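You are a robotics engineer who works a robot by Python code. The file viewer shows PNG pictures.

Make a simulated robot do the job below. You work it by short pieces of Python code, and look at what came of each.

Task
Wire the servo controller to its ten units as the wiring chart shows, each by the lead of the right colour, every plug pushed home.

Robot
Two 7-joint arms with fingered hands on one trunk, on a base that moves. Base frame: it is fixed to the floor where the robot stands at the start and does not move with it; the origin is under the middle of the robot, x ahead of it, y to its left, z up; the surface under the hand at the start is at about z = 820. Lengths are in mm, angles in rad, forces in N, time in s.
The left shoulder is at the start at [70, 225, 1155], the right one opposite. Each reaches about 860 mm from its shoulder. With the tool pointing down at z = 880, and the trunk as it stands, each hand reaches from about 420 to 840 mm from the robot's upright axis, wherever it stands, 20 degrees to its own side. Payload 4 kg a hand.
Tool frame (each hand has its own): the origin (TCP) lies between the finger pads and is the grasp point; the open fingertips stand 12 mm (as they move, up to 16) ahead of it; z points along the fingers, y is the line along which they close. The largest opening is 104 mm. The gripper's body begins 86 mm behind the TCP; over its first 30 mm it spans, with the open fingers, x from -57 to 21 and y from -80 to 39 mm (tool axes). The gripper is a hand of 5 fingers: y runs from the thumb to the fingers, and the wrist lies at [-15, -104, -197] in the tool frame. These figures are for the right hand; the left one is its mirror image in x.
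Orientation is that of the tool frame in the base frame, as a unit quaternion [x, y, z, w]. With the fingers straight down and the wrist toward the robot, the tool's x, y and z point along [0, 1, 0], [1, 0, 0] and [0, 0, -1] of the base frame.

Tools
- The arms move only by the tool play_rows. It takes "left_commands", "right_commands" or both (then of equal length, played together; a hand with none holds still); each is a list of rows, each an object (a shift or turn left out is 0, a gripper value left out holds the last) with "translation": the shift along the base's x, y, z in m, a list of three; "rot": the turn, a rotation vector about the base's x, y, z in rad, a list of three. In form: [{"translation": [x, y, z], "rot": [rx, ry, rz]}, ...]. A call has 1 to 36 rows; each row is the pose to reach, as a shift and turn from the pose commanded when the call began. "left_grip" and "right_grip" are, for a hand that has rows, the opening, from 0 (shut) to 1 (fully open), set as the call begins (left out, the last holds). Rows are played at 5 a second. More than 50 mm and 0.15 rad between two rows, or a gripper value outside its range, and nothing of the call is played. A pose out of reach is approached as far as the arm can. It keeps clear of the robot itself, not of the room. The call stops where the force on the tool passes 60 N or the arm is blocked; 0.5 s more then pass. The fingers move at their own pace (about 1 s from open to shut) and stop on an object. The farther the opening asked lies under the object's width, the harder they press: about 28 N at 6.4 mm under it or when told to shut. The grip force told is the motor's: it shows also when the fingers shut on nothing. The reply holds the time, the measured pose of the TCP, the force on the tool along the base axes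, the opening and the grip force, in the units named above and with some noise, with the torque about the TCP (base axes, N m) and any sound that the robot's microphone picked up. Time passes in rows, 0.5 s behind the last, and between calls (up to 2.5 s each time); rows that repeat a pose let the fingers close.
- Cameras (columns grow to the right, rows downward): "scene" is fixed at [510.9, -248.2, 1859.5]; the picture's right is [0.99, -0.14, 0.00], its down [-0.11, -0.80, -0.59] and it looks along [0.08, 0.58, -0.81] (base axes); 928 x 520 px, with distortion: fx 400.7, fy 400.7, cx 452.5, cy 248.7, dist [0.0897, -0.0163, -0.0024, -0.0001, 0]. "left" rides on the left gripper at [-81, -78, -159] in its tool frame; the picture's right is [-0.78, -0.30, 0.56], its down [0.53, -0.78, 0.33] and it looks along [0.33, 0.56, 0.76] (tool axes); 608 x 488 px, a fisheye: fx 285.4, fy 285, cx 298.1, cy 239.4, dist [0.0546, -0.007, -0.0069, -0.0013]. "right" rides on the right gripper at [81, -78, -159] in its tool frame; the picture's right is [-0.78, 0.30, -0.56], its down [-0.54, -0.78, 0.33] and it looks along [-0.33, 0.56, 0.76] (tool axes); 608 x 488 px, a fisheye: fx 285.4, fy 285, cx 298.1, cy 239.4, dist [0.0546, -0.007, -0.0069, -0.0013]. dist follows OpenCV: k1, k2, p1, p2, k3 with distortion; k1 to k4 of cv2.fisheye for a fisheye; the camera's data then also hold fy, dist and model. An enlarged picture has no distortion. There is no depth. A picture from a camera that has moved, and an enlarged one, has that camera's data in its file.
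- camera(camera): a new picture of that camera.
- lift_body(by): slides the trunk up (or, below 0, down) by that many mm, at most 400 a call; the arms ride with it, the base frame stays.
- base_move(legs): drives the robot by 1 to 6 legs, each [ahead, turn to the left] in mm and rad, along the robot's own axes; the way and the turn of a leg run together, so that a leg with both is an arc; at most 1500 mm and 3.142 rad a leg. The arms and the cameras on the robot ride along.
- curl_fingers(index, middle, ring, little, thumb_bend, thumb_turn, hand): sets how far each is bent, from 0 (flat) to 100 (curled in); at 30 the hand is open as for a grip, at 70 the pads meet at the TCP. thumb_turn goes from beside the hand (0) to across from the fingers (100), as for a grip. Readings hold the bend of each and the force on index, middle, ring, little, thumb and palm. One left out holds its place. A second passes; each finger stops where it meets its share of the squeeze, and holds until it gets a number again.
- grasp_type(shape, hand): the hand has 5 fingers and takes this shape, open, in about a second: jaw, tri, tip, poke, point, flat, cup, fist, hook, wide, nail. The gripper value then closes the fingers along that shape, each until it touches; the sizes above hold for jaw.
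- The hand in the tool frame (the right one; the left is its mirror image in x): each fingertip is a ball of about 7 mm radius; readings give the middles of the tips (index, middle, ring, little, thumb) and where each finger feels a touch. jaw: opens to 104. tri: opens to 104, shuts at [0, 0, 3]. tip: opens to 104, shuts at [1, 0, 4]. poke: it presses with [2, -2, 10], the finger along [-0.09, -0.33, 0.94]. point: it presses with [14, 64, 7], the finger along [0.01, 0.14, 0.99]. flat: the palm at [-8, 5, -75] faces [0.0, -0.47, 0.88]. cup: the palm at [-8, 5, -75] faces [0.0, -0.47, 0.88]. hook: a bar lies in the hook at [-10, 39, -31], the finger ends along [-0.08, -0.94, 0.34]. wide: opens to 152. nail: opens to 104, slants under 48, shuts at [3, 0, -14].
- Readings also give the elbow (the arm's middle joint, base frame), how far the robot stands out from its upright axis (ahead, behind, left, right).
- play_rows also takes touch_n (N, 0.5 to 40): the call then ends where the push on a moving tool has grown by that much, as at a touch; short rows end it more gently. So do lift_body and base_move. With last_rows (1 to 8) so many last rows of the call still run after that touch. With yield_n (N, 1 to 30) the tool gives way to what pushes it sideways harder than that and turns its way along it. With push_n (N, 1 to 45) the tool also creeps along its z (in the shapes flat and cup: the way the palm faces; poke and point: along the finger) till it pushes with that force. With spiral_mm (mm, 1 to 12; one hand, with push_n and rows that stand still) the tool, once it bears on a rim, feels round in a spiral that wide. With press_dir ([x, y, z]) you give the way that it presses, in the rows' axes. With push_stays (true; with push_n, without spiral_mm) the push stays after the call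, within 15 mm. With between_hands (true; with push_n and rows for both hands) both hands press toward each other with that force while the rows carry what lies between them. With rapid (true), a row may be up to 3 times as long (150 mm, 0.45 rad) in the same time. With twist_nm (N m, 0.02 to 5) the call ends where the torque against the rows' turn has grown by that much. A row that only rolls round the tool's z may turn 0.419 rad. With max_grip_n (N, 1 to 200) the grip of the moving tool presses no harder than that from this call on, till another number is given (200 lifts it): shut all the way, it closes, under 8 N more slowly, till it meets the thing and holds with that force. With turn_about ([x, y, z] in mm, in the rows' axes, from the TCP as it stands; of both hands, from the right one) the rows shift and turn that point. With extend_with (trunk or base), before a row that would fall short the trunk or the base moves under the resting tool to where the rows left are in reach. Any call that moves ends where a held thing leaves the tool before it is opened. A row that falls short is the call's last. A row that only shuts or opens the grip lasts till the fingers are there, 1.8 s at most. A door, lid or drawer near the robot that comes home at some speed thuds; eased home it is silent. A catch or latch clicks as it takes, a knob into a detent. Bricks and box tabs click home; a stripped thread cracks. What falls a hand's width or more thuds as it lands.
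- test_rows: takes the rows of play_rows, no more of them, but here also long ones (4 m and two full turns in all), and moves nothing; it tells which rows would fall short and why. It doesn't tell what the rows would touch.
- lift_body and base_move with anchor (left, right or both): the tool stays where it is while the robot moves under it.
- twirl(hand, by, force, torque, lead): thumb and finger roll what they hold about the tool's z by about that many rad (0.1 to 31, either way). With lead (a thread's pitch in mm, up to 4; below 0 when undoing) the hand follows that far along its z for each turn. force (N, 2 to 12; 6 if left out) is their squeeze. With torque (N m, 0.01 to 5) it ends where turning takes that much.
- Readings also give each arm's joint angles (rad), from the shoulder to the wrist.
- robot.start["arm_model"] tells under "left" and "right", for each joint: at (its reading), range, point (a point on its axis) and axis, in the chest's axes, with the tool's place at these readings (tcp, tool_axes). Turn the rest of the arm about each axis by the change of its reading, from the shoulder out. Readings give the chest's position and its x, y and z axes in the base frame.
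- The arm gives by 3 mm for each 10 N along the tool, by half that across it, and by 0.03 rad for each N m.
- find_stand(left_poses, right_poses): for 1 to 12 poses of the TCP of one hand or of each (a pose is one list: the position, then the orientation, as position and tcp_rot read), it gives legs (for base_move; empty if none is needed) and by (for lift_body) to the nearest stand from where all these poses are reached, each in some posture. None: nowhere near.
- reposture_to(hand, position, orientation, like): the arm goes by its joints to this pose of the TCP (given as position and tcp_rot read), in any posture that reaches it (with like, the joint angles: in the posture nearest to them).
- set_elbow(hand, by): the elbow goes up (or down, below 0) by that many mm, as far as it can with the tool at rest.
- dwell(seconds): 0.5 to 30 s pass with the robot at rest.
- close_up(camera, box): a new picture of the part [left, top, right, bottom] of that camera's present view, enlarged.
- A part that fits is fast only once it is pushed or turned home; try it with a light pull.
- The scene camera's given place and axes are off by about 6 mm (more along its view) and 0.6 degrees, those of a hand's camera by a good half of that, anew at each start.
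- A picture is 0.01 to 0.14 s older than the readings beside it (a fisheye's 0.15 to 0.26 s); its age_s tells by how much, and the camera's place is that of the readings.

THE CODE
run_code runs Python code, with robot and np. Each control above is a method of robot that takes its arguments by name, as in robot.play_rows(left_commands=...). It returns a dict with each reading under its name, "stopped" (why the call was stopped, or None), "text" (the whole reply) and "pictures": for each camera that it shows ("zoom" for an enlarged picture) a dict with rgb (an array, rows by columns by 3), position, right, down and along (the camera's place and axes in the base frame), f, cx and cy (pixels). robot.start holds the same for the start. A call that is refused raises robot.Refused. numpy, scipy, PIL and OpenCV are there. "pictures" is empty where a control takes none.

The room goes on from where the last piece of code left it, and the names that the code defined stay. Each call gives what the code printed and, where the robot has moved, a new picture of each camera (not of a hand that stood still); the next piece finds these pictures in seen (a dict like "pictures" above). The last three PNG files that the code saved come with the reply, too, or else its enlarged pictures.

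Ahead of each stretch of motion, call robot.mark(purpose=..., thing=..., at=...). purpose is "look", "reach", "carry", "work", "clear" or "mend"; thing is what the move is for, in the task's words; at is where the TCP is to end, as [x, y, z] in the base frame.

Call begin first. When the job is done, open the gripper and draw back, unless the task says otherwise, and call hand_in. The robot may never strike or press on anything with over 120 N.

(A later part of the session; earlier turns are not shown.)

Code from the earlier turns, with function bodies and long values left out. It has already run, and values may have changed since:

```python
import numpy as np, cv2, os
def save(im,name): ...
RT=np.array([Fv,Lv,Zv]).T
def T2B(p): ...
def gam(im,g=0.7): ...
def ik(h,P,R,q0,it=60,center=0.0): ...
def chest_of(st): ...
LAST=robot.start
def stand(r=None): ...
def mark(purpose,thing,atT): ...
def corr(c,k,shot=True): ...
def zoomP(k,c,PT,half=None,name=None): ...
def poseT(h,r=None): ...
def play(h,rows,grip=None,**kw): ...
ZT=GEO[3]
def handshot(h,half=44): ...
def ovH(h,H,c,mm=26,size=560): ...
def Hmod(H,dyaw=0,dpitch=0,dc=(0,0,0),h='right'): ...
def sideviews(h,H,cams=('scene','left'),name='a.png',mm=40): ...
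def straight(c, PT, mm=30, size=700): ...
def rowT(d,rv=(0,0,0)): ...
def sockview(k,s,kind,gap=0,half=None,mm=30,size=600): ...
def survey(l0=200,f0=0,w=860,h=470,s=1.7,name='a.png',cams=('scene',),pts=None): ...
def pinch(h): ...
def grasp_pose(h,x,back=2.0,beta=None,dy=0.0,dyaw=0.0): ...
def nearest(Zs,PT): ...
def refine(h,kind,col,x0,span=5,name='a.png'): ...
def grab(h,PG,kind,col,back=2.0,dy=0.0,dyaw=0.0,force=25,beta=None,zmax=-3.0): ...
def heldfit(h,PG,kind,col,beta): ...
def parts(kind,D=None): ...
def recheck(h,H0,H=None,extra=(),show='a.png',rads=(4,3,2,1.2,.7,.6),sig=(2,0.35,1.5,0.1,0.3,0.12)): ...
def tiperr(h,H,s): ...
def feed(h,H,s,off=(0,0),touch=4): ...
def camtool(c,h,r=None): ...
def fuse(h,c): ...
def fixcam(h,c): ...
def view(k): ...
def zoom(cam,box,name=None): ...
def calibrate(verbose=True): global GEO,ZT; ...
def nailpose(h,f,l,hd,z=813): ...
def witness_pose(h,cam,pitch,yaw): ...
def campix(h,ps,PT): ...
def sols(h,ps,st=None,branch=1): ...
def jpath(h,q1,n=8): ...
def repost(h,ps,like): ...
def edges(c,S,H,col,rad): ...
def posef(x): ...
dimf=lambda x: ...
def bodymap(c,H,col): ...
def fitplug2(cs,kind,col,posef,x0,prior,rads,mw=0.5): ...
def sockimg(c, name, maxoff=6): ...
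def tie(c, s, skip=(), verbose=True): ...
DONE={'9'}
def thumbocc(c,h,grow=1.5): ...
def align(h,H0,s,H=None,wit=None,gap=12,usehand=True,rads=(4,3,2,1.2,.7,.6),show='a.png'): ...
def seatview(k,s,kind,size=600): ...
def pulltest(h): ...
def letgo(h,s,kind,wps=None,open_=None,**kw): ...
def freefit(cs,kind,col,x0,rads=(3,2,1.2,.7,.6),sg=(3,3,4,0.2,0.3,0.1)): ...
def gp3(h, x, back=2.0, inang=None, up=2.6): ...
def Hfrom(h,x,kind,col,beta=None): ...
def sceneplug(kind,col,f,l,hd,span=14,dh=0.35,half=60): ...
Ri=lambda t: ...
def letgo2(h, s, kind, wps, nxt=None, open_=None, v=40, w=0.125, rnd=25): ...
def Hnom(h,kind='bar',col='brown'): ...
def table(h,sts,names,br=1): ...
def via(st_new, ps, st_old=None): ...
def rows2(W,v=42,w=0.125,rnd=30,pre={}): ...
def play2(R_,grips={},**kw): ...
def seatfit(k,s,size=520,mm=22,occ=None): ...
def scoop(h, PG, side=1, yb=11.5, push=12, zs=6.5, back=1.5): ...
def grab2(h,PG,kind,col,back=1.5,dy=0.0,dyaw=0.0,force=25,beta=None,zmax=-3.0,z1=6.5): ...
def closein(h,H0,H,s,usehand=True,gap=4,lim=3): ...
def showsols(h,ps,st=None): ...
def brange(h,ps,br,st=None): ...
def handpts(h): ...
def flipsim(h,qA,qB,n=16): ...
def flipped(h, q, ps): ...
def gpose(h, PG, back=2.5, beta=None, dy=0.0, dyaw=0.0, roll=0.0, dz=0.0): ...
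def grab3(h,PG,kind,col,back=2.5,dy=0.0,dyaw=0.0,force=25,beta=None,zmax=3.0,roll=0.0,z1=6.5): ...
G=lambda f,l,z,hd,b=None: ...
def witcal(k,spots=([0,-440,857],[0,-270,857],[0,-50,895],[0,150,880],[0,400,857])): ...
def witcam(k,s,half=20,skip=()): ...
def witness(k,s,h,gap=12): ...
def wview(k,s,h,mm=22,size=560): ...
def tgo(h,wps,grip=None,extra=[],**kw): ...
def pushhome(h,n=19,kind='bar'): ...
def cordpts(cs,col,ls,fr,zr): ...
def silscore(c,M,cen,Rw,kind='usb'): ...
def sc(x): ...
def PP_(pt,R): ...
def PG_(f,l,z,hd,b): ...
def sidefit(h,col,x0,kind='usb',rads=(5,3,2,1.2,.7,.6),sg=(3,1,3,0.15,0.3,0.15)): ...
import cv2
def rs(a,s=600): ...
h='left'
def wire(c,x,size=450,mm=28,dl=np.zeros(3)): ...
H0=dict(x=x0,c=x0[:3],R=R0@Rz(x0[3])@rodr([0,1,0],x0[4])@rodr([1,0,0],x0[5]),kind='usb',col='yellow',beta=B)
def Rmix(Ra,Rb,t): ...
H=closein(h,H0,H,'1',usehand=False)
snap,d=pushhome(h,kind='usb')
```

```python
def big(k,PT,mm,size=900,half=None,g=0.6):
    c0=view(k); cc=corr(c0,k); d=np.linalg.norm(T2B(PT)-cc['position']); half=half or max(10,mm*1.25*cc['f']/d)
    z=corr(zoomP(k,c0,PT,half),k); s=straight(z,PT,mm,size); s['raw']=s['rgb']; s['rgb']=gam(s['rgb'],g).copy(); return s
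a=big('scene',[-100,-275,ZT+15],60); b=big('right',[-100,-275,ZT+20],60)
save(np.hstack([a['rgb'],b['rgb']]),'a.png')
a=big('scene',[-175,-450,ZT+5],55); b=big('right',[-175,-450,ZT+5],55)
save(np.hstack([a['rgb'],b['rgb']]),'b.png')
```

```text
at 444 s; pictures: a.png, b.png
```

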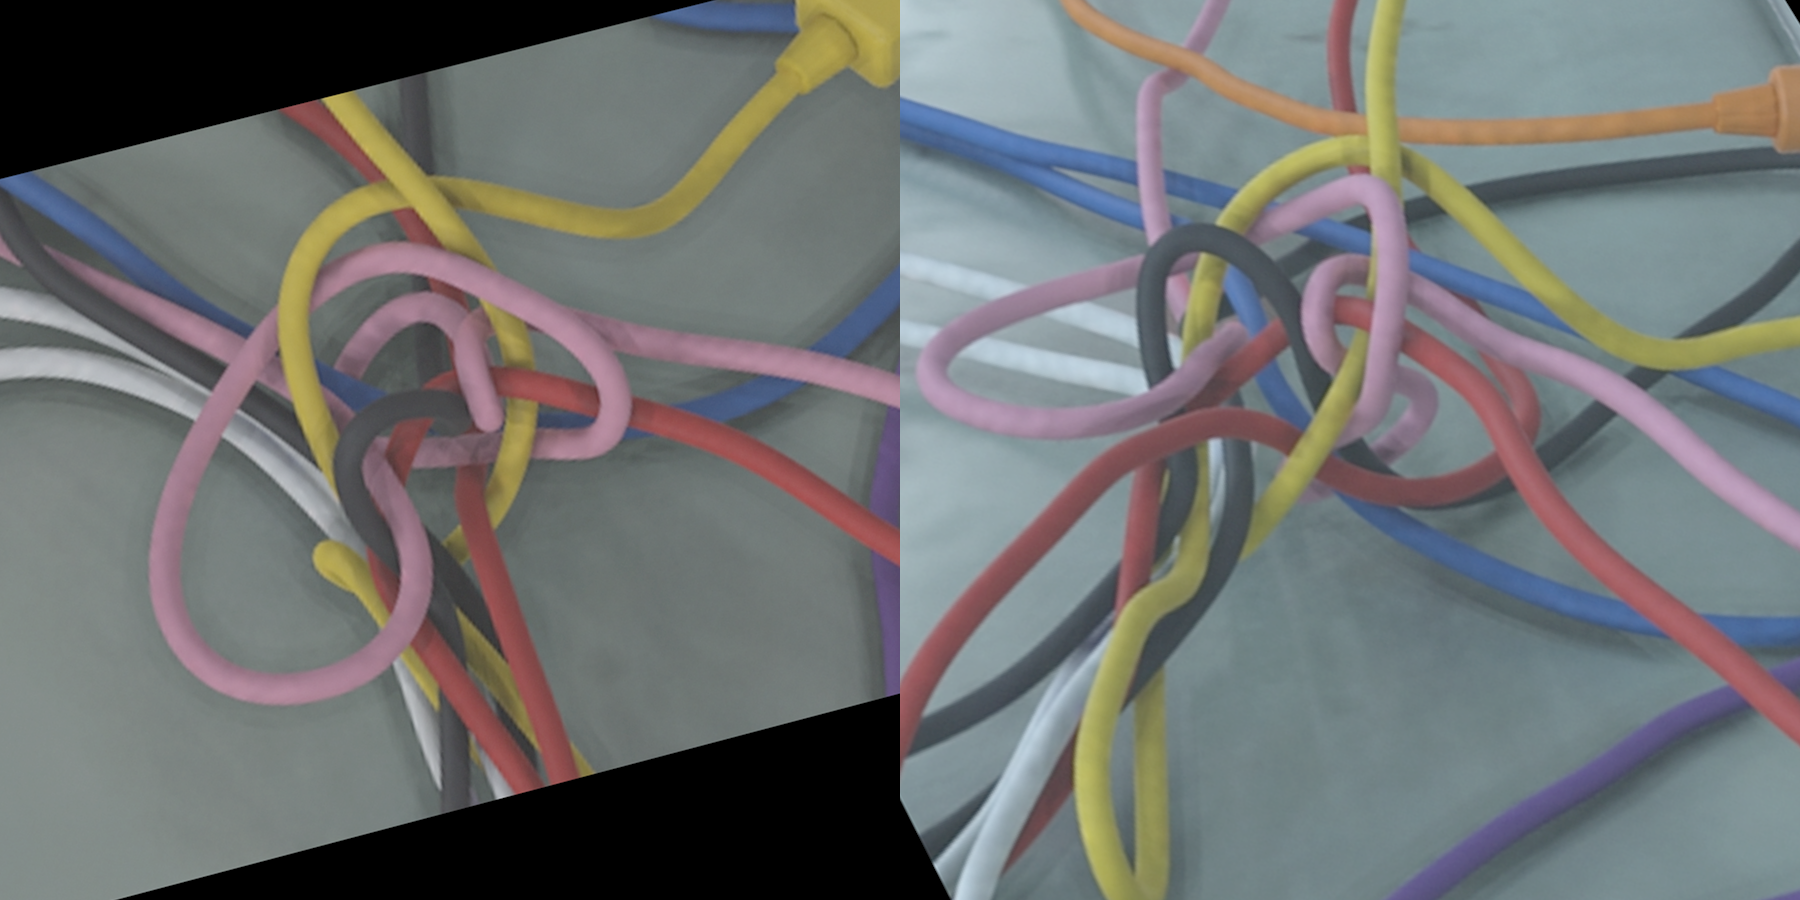

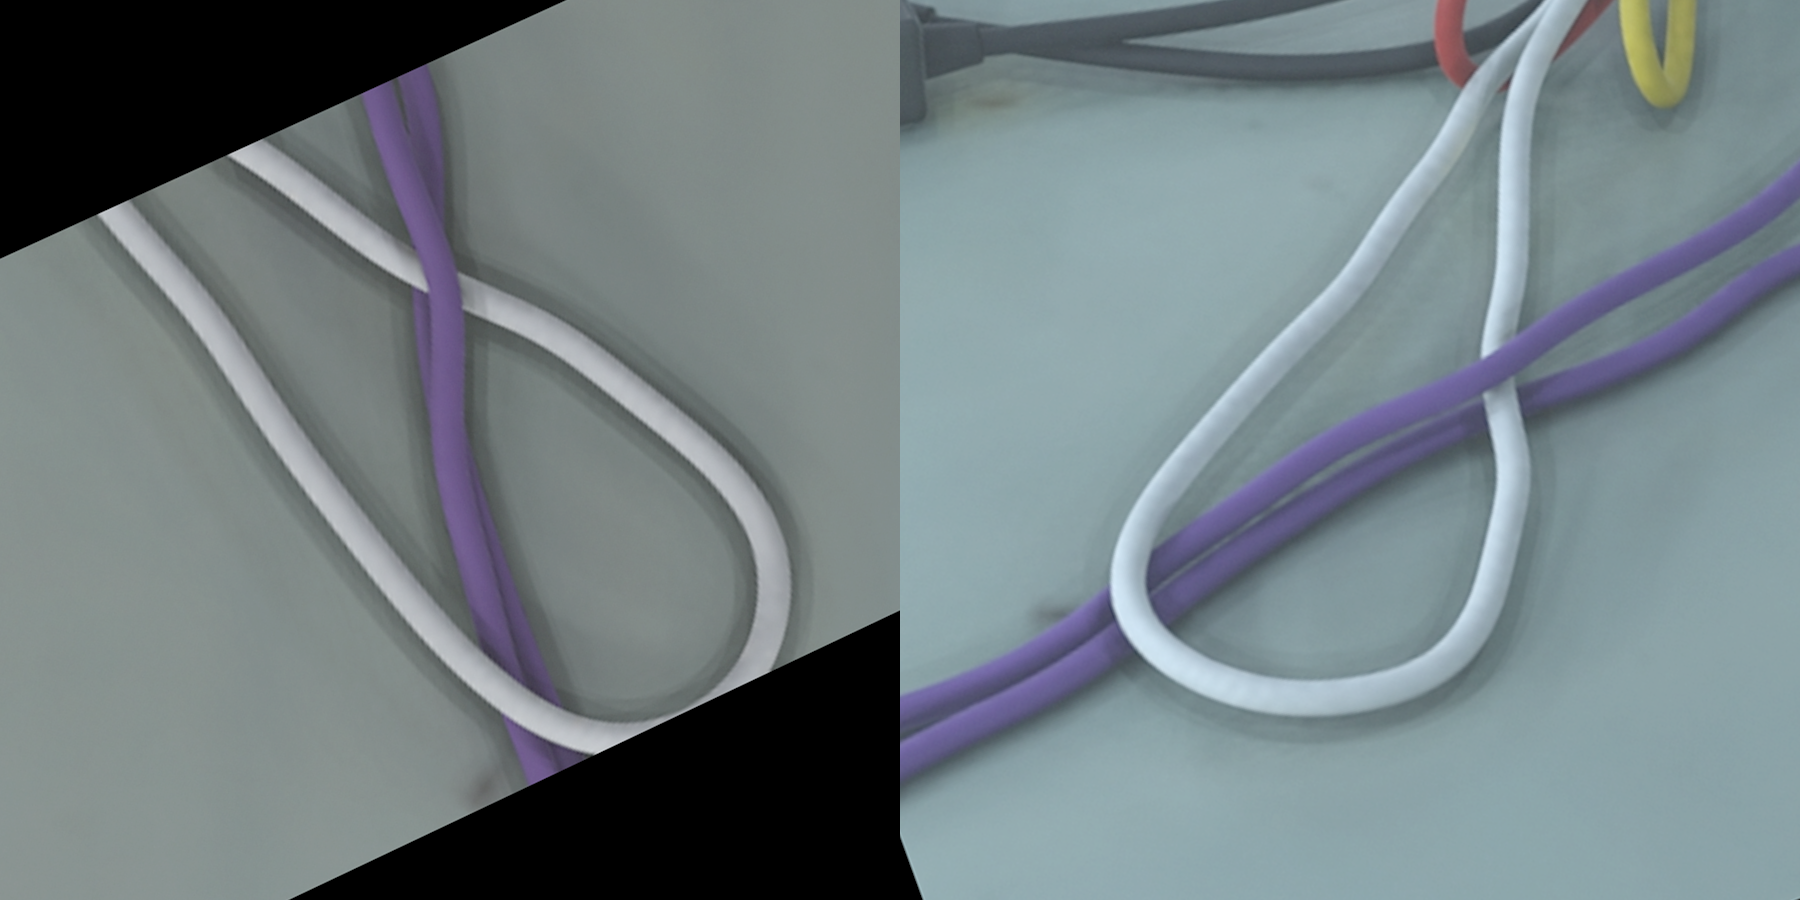

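```python
h='left'; p,R=poseT(h); q=np.array(LAST['left_joint angles']); cp,cR=chest_of(stand())
A_=(np.array([-190.,110,985]),R)
qA,e,_=ik(h,cR.T@(A_[0]-cp),cR.T@A_[1],q); print(qA.round(2),e)
for Bp in (G(-170,-120,ZT+95,-45),G(-200,-60,ZT+130,-30),G(-220,100,950,0),G(-220,200,950,0)):
    qB=flipped(h,qA,Bp); print(Bp[0],None if qB is None else qB.round(2)); showsols(h,Bp)
    if qB is not None: o=flipsim(h,qA,qB); print(o[::2].round())
```

```text
[ 2.5   1.31 -2.55  2.28  1.31 -1.99  2.83] 123.84350991897827
[-170.    -120.     913.604] [ 2.16  0.77 -2.51  2.36 -2.09  1.46 -0.21]
1 -110 [ 0.24 -0.33  0.08  2.36  2.27  1.84 -2.46] m0.07 [-490. -141.  862.]
1 0 [ 1.38  1.04 -1.6   2.36 -2.33  1.93 -0.55] m0.08 [-239.  158. 1126.]
1 20 [ 1.92  0.93 -2.21  2.36 -2.17  1.67 -0.34] m0.16 [-230.  132. 1222.]
1 30 [-1.04  2.32  0.72  2.36 -2.11  1.53 -0.25] m0.11 [-232.  109. 1266.]
-1 -110 [ 0.24 -0.33  0.08  2.36 -0.87 -1.84  0.68] m0.07 [-490. -141.  862.]
-1 0 [ 1.38  1.04 -1.6   2.36  0.81 -1.93  2.59] m0.08 [-239.  158. 1126.]
-1 20 [ 1.92  0.93 -2.21  2.36  0.97 -1.67  2.8 ] m0.16 [-230.  132. 1222.]
-1 30 [-1.04  2.32  0.72  2.36  1.03 -1.53  2.89] m0.11 [-232.  109. 1266.]
[[-167.   63.  986. -122.  963.]
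 [ -82.  -29. 1002.  -20.  964.]
 [ -57. -139. 1041.    9.  986.]
 [-101. -236. 1063.  -25. 1009.]
 [-183. -290. 1044. -110.  998.]
 [-256. -285.  990. -191.  947.]
 [-282. -233.  927. -203.  866.]
 [-246. -166.  892. -179.  842.]
 [-170. -120.  914. -106.  889.]]
[-200.     -60.     948.604] [ 2.3   0.92 -2.51  2.48 -1.92  1.64 -0.09]
1 -110 [ 0.32 -0.32  0.13  2.48  2.05  1.98 -2.5 ] m0.02 [-467. -149.  870.]
1 20 [ 2.12  1.03 -2.3   2.48 -1.97  1.79 -0.15] m0.03 [-255.  168. 1246.]
1 30 [ 2.31  0.91 -2.52  2.48 -1.91  1.63 -0.09] m0.03 [-261.  146. 1292.]
1 40 [-0.71  2.37  0.46  2.48 -1.87  1.47 -0.04] m0.03 [-271.  118. 1334.]
-1 -110 [ 0.32 -0.32  0.13  2.48 -1.09 -1.98  0.64] m0.02 [-467. -149.  870.]
-1 20 [ 2.12  1.03 -2.3   2.48  1.18 -1.79  2.99] m0.01 [-255.  168. 1246.]
[[-167.   63.  986. -122.  963.]
 [ -88.  -35. 1002.  -26.  965.]
 [ -73. -147. 1045.   -5.  989.]
 [-127. -240. 1073.  -47. 1022.]
 [-217. -283. 1059. -142. 1008.]
 [-293. -266. 1007. -219.  974.]
 [-316. -202.  948. -236.  892.]
 [-276. -123.  918. -201.  875.]
 [-200.  -60.  949. -145.  924.]]
[-220.  100.  950.] None
1 -120 [ 0.52 -0.28  0.68  2.5   1.95  1.84 -2.57] m0.01 [-405. -152.  891.]
1 10 [ 0.38  1.7  -0.54  2.5  -2.    1.96 -0.18] m0.01 [-373.  287. 1197.]
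1 30 [-0.07  2.   -0.25  2.5  -1.89  1.65 -0.05] m0.01 [-363.  252. 1294.]
1 50 [-0.21  2.32 -0.26  2.5  -1.81  1.32  0.04] m0.01 [-355.  186. 1372.]
1 120 [ 2.45 -0.2   2.52  2.5  -1.88  0.16  0.49] m0.01 [-353. -152. 1401.]
-1 -120 [ 0.52 -0.28  0.68  2.5  -1.19 -1.84  0.58] m0.01 [-405. -152.  891.]
-1 10 [ 0.38  1.7  -0.54  2.5   1.14 -1.96  2.97] m0.01 [-373.  287. 1197.]
[-220.  200.  950.] None
1 -120 [ 0.6  -0.04  1.01  2.43  2.21  1.81 -2.78] m0.08 [-349.  -89.  895.]
1 0 [ 1.66  2.01 -1.74  2.43 -2.26  1.9  -0.68] m0.08 [-495.  325. 1147.]
1 20 [ 0.93  2.04 -1.22  2.43 -2.13  1.62 -0.48] m0.08 [-479.  312. 1246.]
1 40 [ 0.39  2.2  -0.91  2.43 -2.05  1.33 -0.32] m0.08 [-452.  269. 1334.]
1 60 [ 0.04  2.41 -0.79  2.43 -2.01  1.03 -0.16] m0.08 [-417.  199. 1398.]
1 80 [ 2.91  0.5   2.37  2.43 -2.03  0.73  0.03] m0.06 [-377.  112. 1433.]
1 100 [ 2.66  0.28  2.32  2.43 -2.2   0.44  0.35] m0.08 [-338.   19. 1433.]
-1 -120 [ 0.6  -0.04  1.01  2.43 -0.93 -1.81  0.37] m0.08 [-349.  -89.  895.]
-1 0 [ 1.66  2.01 -1.74  2.43  0.88 -1.9   2.46] m0.08 [-495.  325. 1147.]
-1 20 [ 0.93  2.04 -1.22  2.43  1.01 -1.62  2.66] m0.08 [-479.  312. 1246.]
-1 40 [ 0.39  2.2  -0.91  2.43  1.1  -1.33  2.82] m0.08 [-452.  269. 1334.]
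-1 60 [ 0.04  2.41 -0.79  2.43  1.13 -1.03  2.98] m0.02 [-417.  199. 1398.]
-1 100 [ 2.66  0.28  2.32  2.43  0.94 -0.44 -2.8 ] m0.08 [-338.   19. 1433.]
-1 120 [ 2.42  0.07  2.22  2.43  0.21 -0.24 -1.92] m0.08 [-305.  -71. 1398.]
at 444 s; pictures: none, as the robot has not moved
```

```python
h='left'; p,R=poseT(h); q=np.array(LAST['left_joint angles']); cp,cR=chest_of(stand()); print(p, q)
def ikT(ps,q0,hh=None,**k):
    hh=hh or h; cp,cR=chest_of(stand()); return ik(hh,cR.T@(np.array(ps[0],float)-cp),cR.T@ps[1],q0,**k)[:2]
for A_ in (G(-110,70,960,-20),G(-120,20,970,-35),G(-130,-60,960,-60),G(-130,-130,ZT+85,-75),G(-150,-200,ZT+85,-110),G(-200,-330,ZT+85,-150),G(-150,-400,ZT+60,-150)):
    print(A_[0],'br-',brange(h,A_,-1),'\n      br+',brange(h,A_,1))
```

```text
[-17.894  99.85  915.1  ] [ 1.606  1.108 -1.869  1.567  0.981 -1.967  2.466]
[-110.   70.  960.] br- -10 q5  0.80 q6 -1.99 q7  2.28 |  30 q5  1.14 q6 -1.45 q7  2.65 |  60 q5  1.28 q6 -1.00 q7  2.83 
      br+ -10 q5 -2.34 q6  1.99 q7 -0.86 |  30 q5 -2.01 q6  1.45 q7 -0.49 |  60 q5 -1.86 q6  1.00 q7 -0.31
[-120.   20.  970.] br- -10 q5  0.81 q6 -1.92 q7  2.17 |  30 q5  1.09 q6 -1.38 q7  2.55 |  60 q5  1.18 q6 -0.93 q7  2.77 
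      br+ -10 q5 -2.33 q6  1.92 q7 -0.98 |  30 q5 -2.05 q6  1.38 q7 -0.60 |  60 q5 -1.97 q6  0.93 q7 -0.37
[-130.  -60.  960.] br- -30 q5  0.59 q6 -1.93 q7  1.67 |  10 q5  0.88 q6 -1.47 q7  2.16 |  60 q5  0.92 q6 -0.81 q7  2.71 
      br+ -30 q5 -2.55 q6  1.93 q7 -1.47 |  10 q5 -2.26 q6  1.47 q7 -0.98 |  60 q5 -2.22 q6  0.81 q7 -0.43
[-130.    -130.     903.604] br- -30 q5  0.47 q6 -1.70 q7  1.55 |  20 q5  0.72 q6 -1.23 q7  2.22 |  50 q5  0.70 q6 -0.91 q7  2.64 
      br+ -30 q5 -2.68 q6  1.70 q7 -1.60 |  20 q5 -2.42 q6  1.23 q7 -0.92 |  50 q5 -2.44 q6  0.91 q7 -0.50
[-150.    -200.     903.604] br- -30 q5  0.73 q6 -1.38 q7  1.04 |  20 q5  0.77 q6 -0.81 q7  1.69 |  50 q5  0.48 q6 -0.52 q7  2.32 
      br+ -30 q5 -2.42 q6  1.38 q7 -2.10 |  20 q5 -2.37 q6  0.81 q7 -1.45 |  50 q5 -2.66 q6  0.52 q7 -0.82
[-200.    -330.     903.604] br- -30 q5  1.08 q6 -1.21 q7  0.48 |  10 q5  1.28 q6 -0.66 q7  0.76 |  40 q5  1.31 q6 -0.23 q7  1.04 
      br+ -30 q5 -2.07 q6  1.21 q7 -2.66 |  10 q5 -1.86 q6  0.66 q7 -2.38 |  40 q5 -1.83 q6  0.23 q7 -2.11
[-150.    -400.     878.604] br- -30 q5  1.09 q6 -1.11 q7  0.37 |  10 q5  1.44 q6 -0.62 q7  0.57 |  50 q5  2.33 q6 -0.13 q7  0.15 
      br+ -30 q5 -2.05 q6  1.11 q7 -2.77 |  10 q5 -1.70 q6  0.62 q7 -2.57 |  50 q5 -0.81 q6  0.13 q7 -3.00
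at 444 s; pictures: none, as the robot has not moved
```

```python
p,R=poseT(h); up=-R[:,2]
mark('clear','yellow plug in socket 1',p+up*38+[-30,0,0])
rows=[rowT([0.5,0,0])]*3+[rowT(d) for d in (up*4,up*12+[-1,0,0],up*24+[-4,0,0],up*34+[-14,0,0],up*38+[-30,0,0])]
print(robot.test_rows(left_commands=rows)['text'][:200])
r=play(h,rows,grip=33/104); DONE.add('1')
L1=G(-135,-130,ZT+90,-75)
mark('look','knot of leads',L1[0])
r=tgo(h,[G(-105,45,960,-20),G(-130,-50,950,-55),L1],grip=21/104,v=40,w=0.125)
im=seatfit('right','1')
KC=[big('left',[-100,-275,ZT+15],70,size=1400)]; save(KC[0]['rgb'],'a.png')
```

```text
every row is in reach
left fingertips at the last pose, as now bent (base frame): [[666.0, 660.0, 968.0], [662.0, 632.0, 1007.0], [647.0, 622.0, 1012.0], [636.0, 616.0, 1017.0], [674.0, 640.0, 966.0]]
t447.3 left at [-55.5  88.1 952.1] F(tab) [ 0.8 -0.1 -0.5] open 33.2 grip 0.0 q [ 1.9   1.13 -2.13  1.75  1.13 -2.01  2.58] | stopped: None | left joints allow a turn about the tool's z of: [5.236, -0.524]
t450.6 left at [-134.9 -129.4  908.8] F(tab) [-0.1  0.6 -1.1] open 20.5 grip 0.0 q [ 1.86  1.19 -2.16  2.31  0.71 -1.3   2.15] | stopped: None | left joints allow a turn about the tool's z of: [1.047, -1.222]
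witness: 2 sockets, shift 0.49
1 tied True gap 0.08 dz 0.01 yaw 1.7 droop -0.0 [0.15 0.3  0.13]
at 451 s; pictures: scene, left, a.png
```

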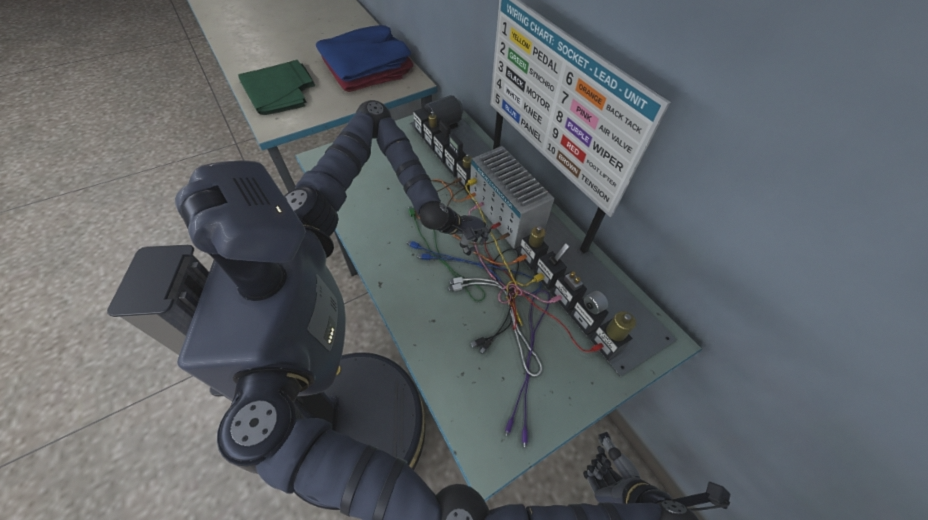

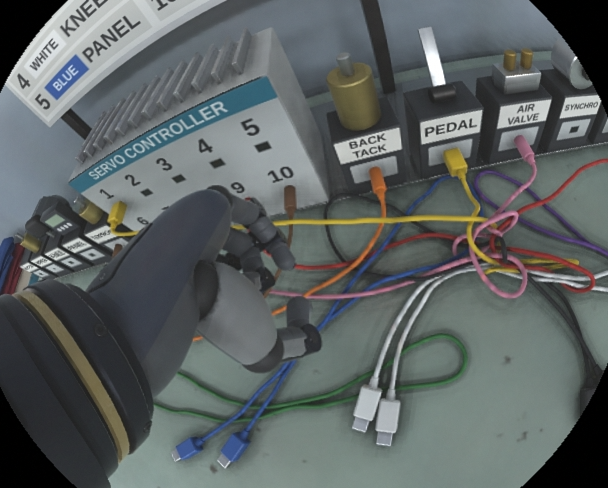

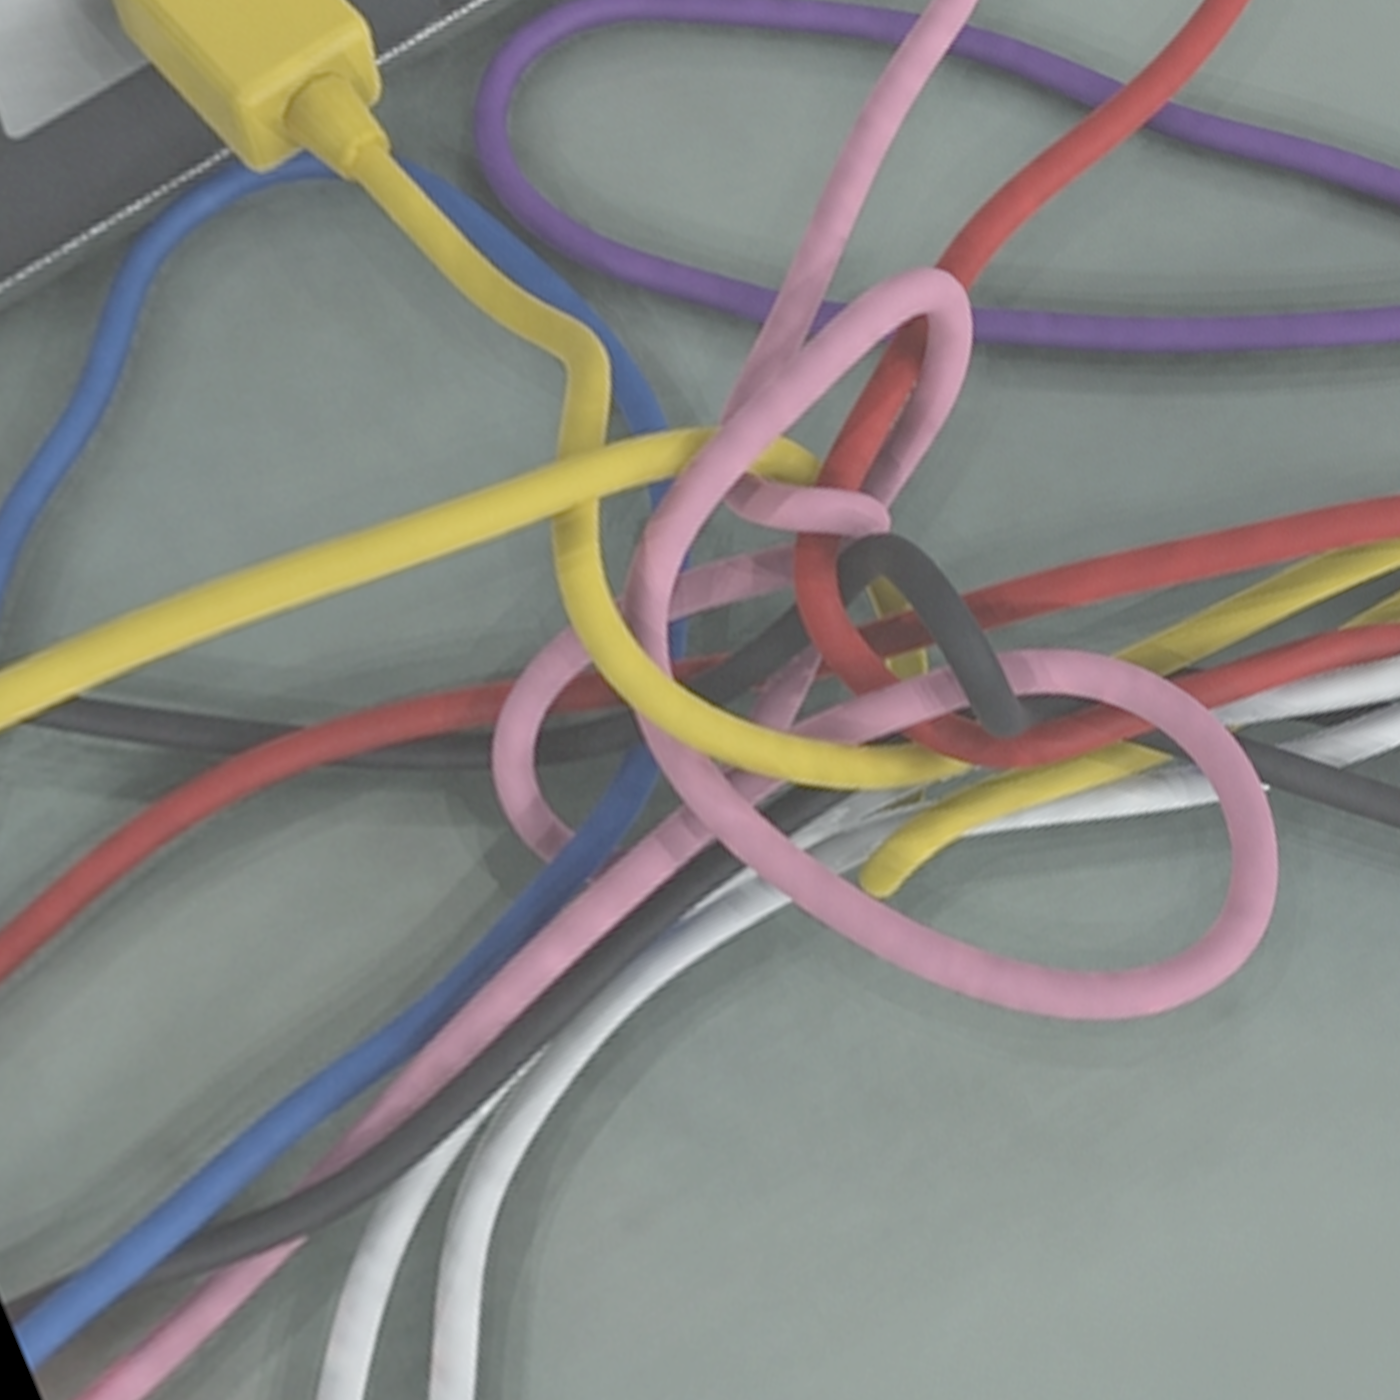

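```python
def bigm(k,PT,mm,size,tiles=2,g=0.6,wit=False):
    # straightened picture built from several enlarged ones
    c0=view(k); cc=corr(c0,k); d=np.linalg.norm(T2B(PT)-cc['position']); half=max(10,mm*1.25*cc['f']/d)
    base=straight(corr(zoomP(k,c0,PT,half*1.7),k),PT,mm,size); out=base['rgb'].copy()
    for i in range(tiles):
        for j in range(tiles):
            off=(np.array(base['right'])*((i+.5)/tiles*2-1)+np.array(base['down'])*((j+.5)/tiles*2-1))*mm
            z=corr(zoomP(k,c0,np.array(PT)+RT.T@off,max(10,half/tiles*1.5)),k); s=straight(z,PT,mm,size)
            m=cv2.erode((s['rgb'].sum(2)>0).astype(np.uint8),np.ones((9,9),np.uint8))>0; out[m]=s['rgb'][m]
    base['rgb']=out; base['show']=gam(out,g).copy(); return base
def gridim(c,step=100):
    im=c['show'].copy(); n=im.shape[0]
    for x in range(0,n,step):
        cv2.putText(im,str(x),(x+2,14),0,0.45,(0,0,0),1); cv2.putText(im,str(x),(2,x+14),0,0.45,(0,0,0),1)
        for y in range(0,n,step): cv2.circle(im,(x,y),2,(0,0,0),-1)
    return im
KP=[-112,-295,ZT+12]
KV={k:bigm(k,KP,80,1500) for k in ('left','scene','right')}
save(gridim(KV['left']),'a.png'); save(gridim(KV['scene']),'b.png'); save(gridim(KV['right']),'c.png')
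```

```text
at 451 s; pictures: a.png, b.png, c.png
```

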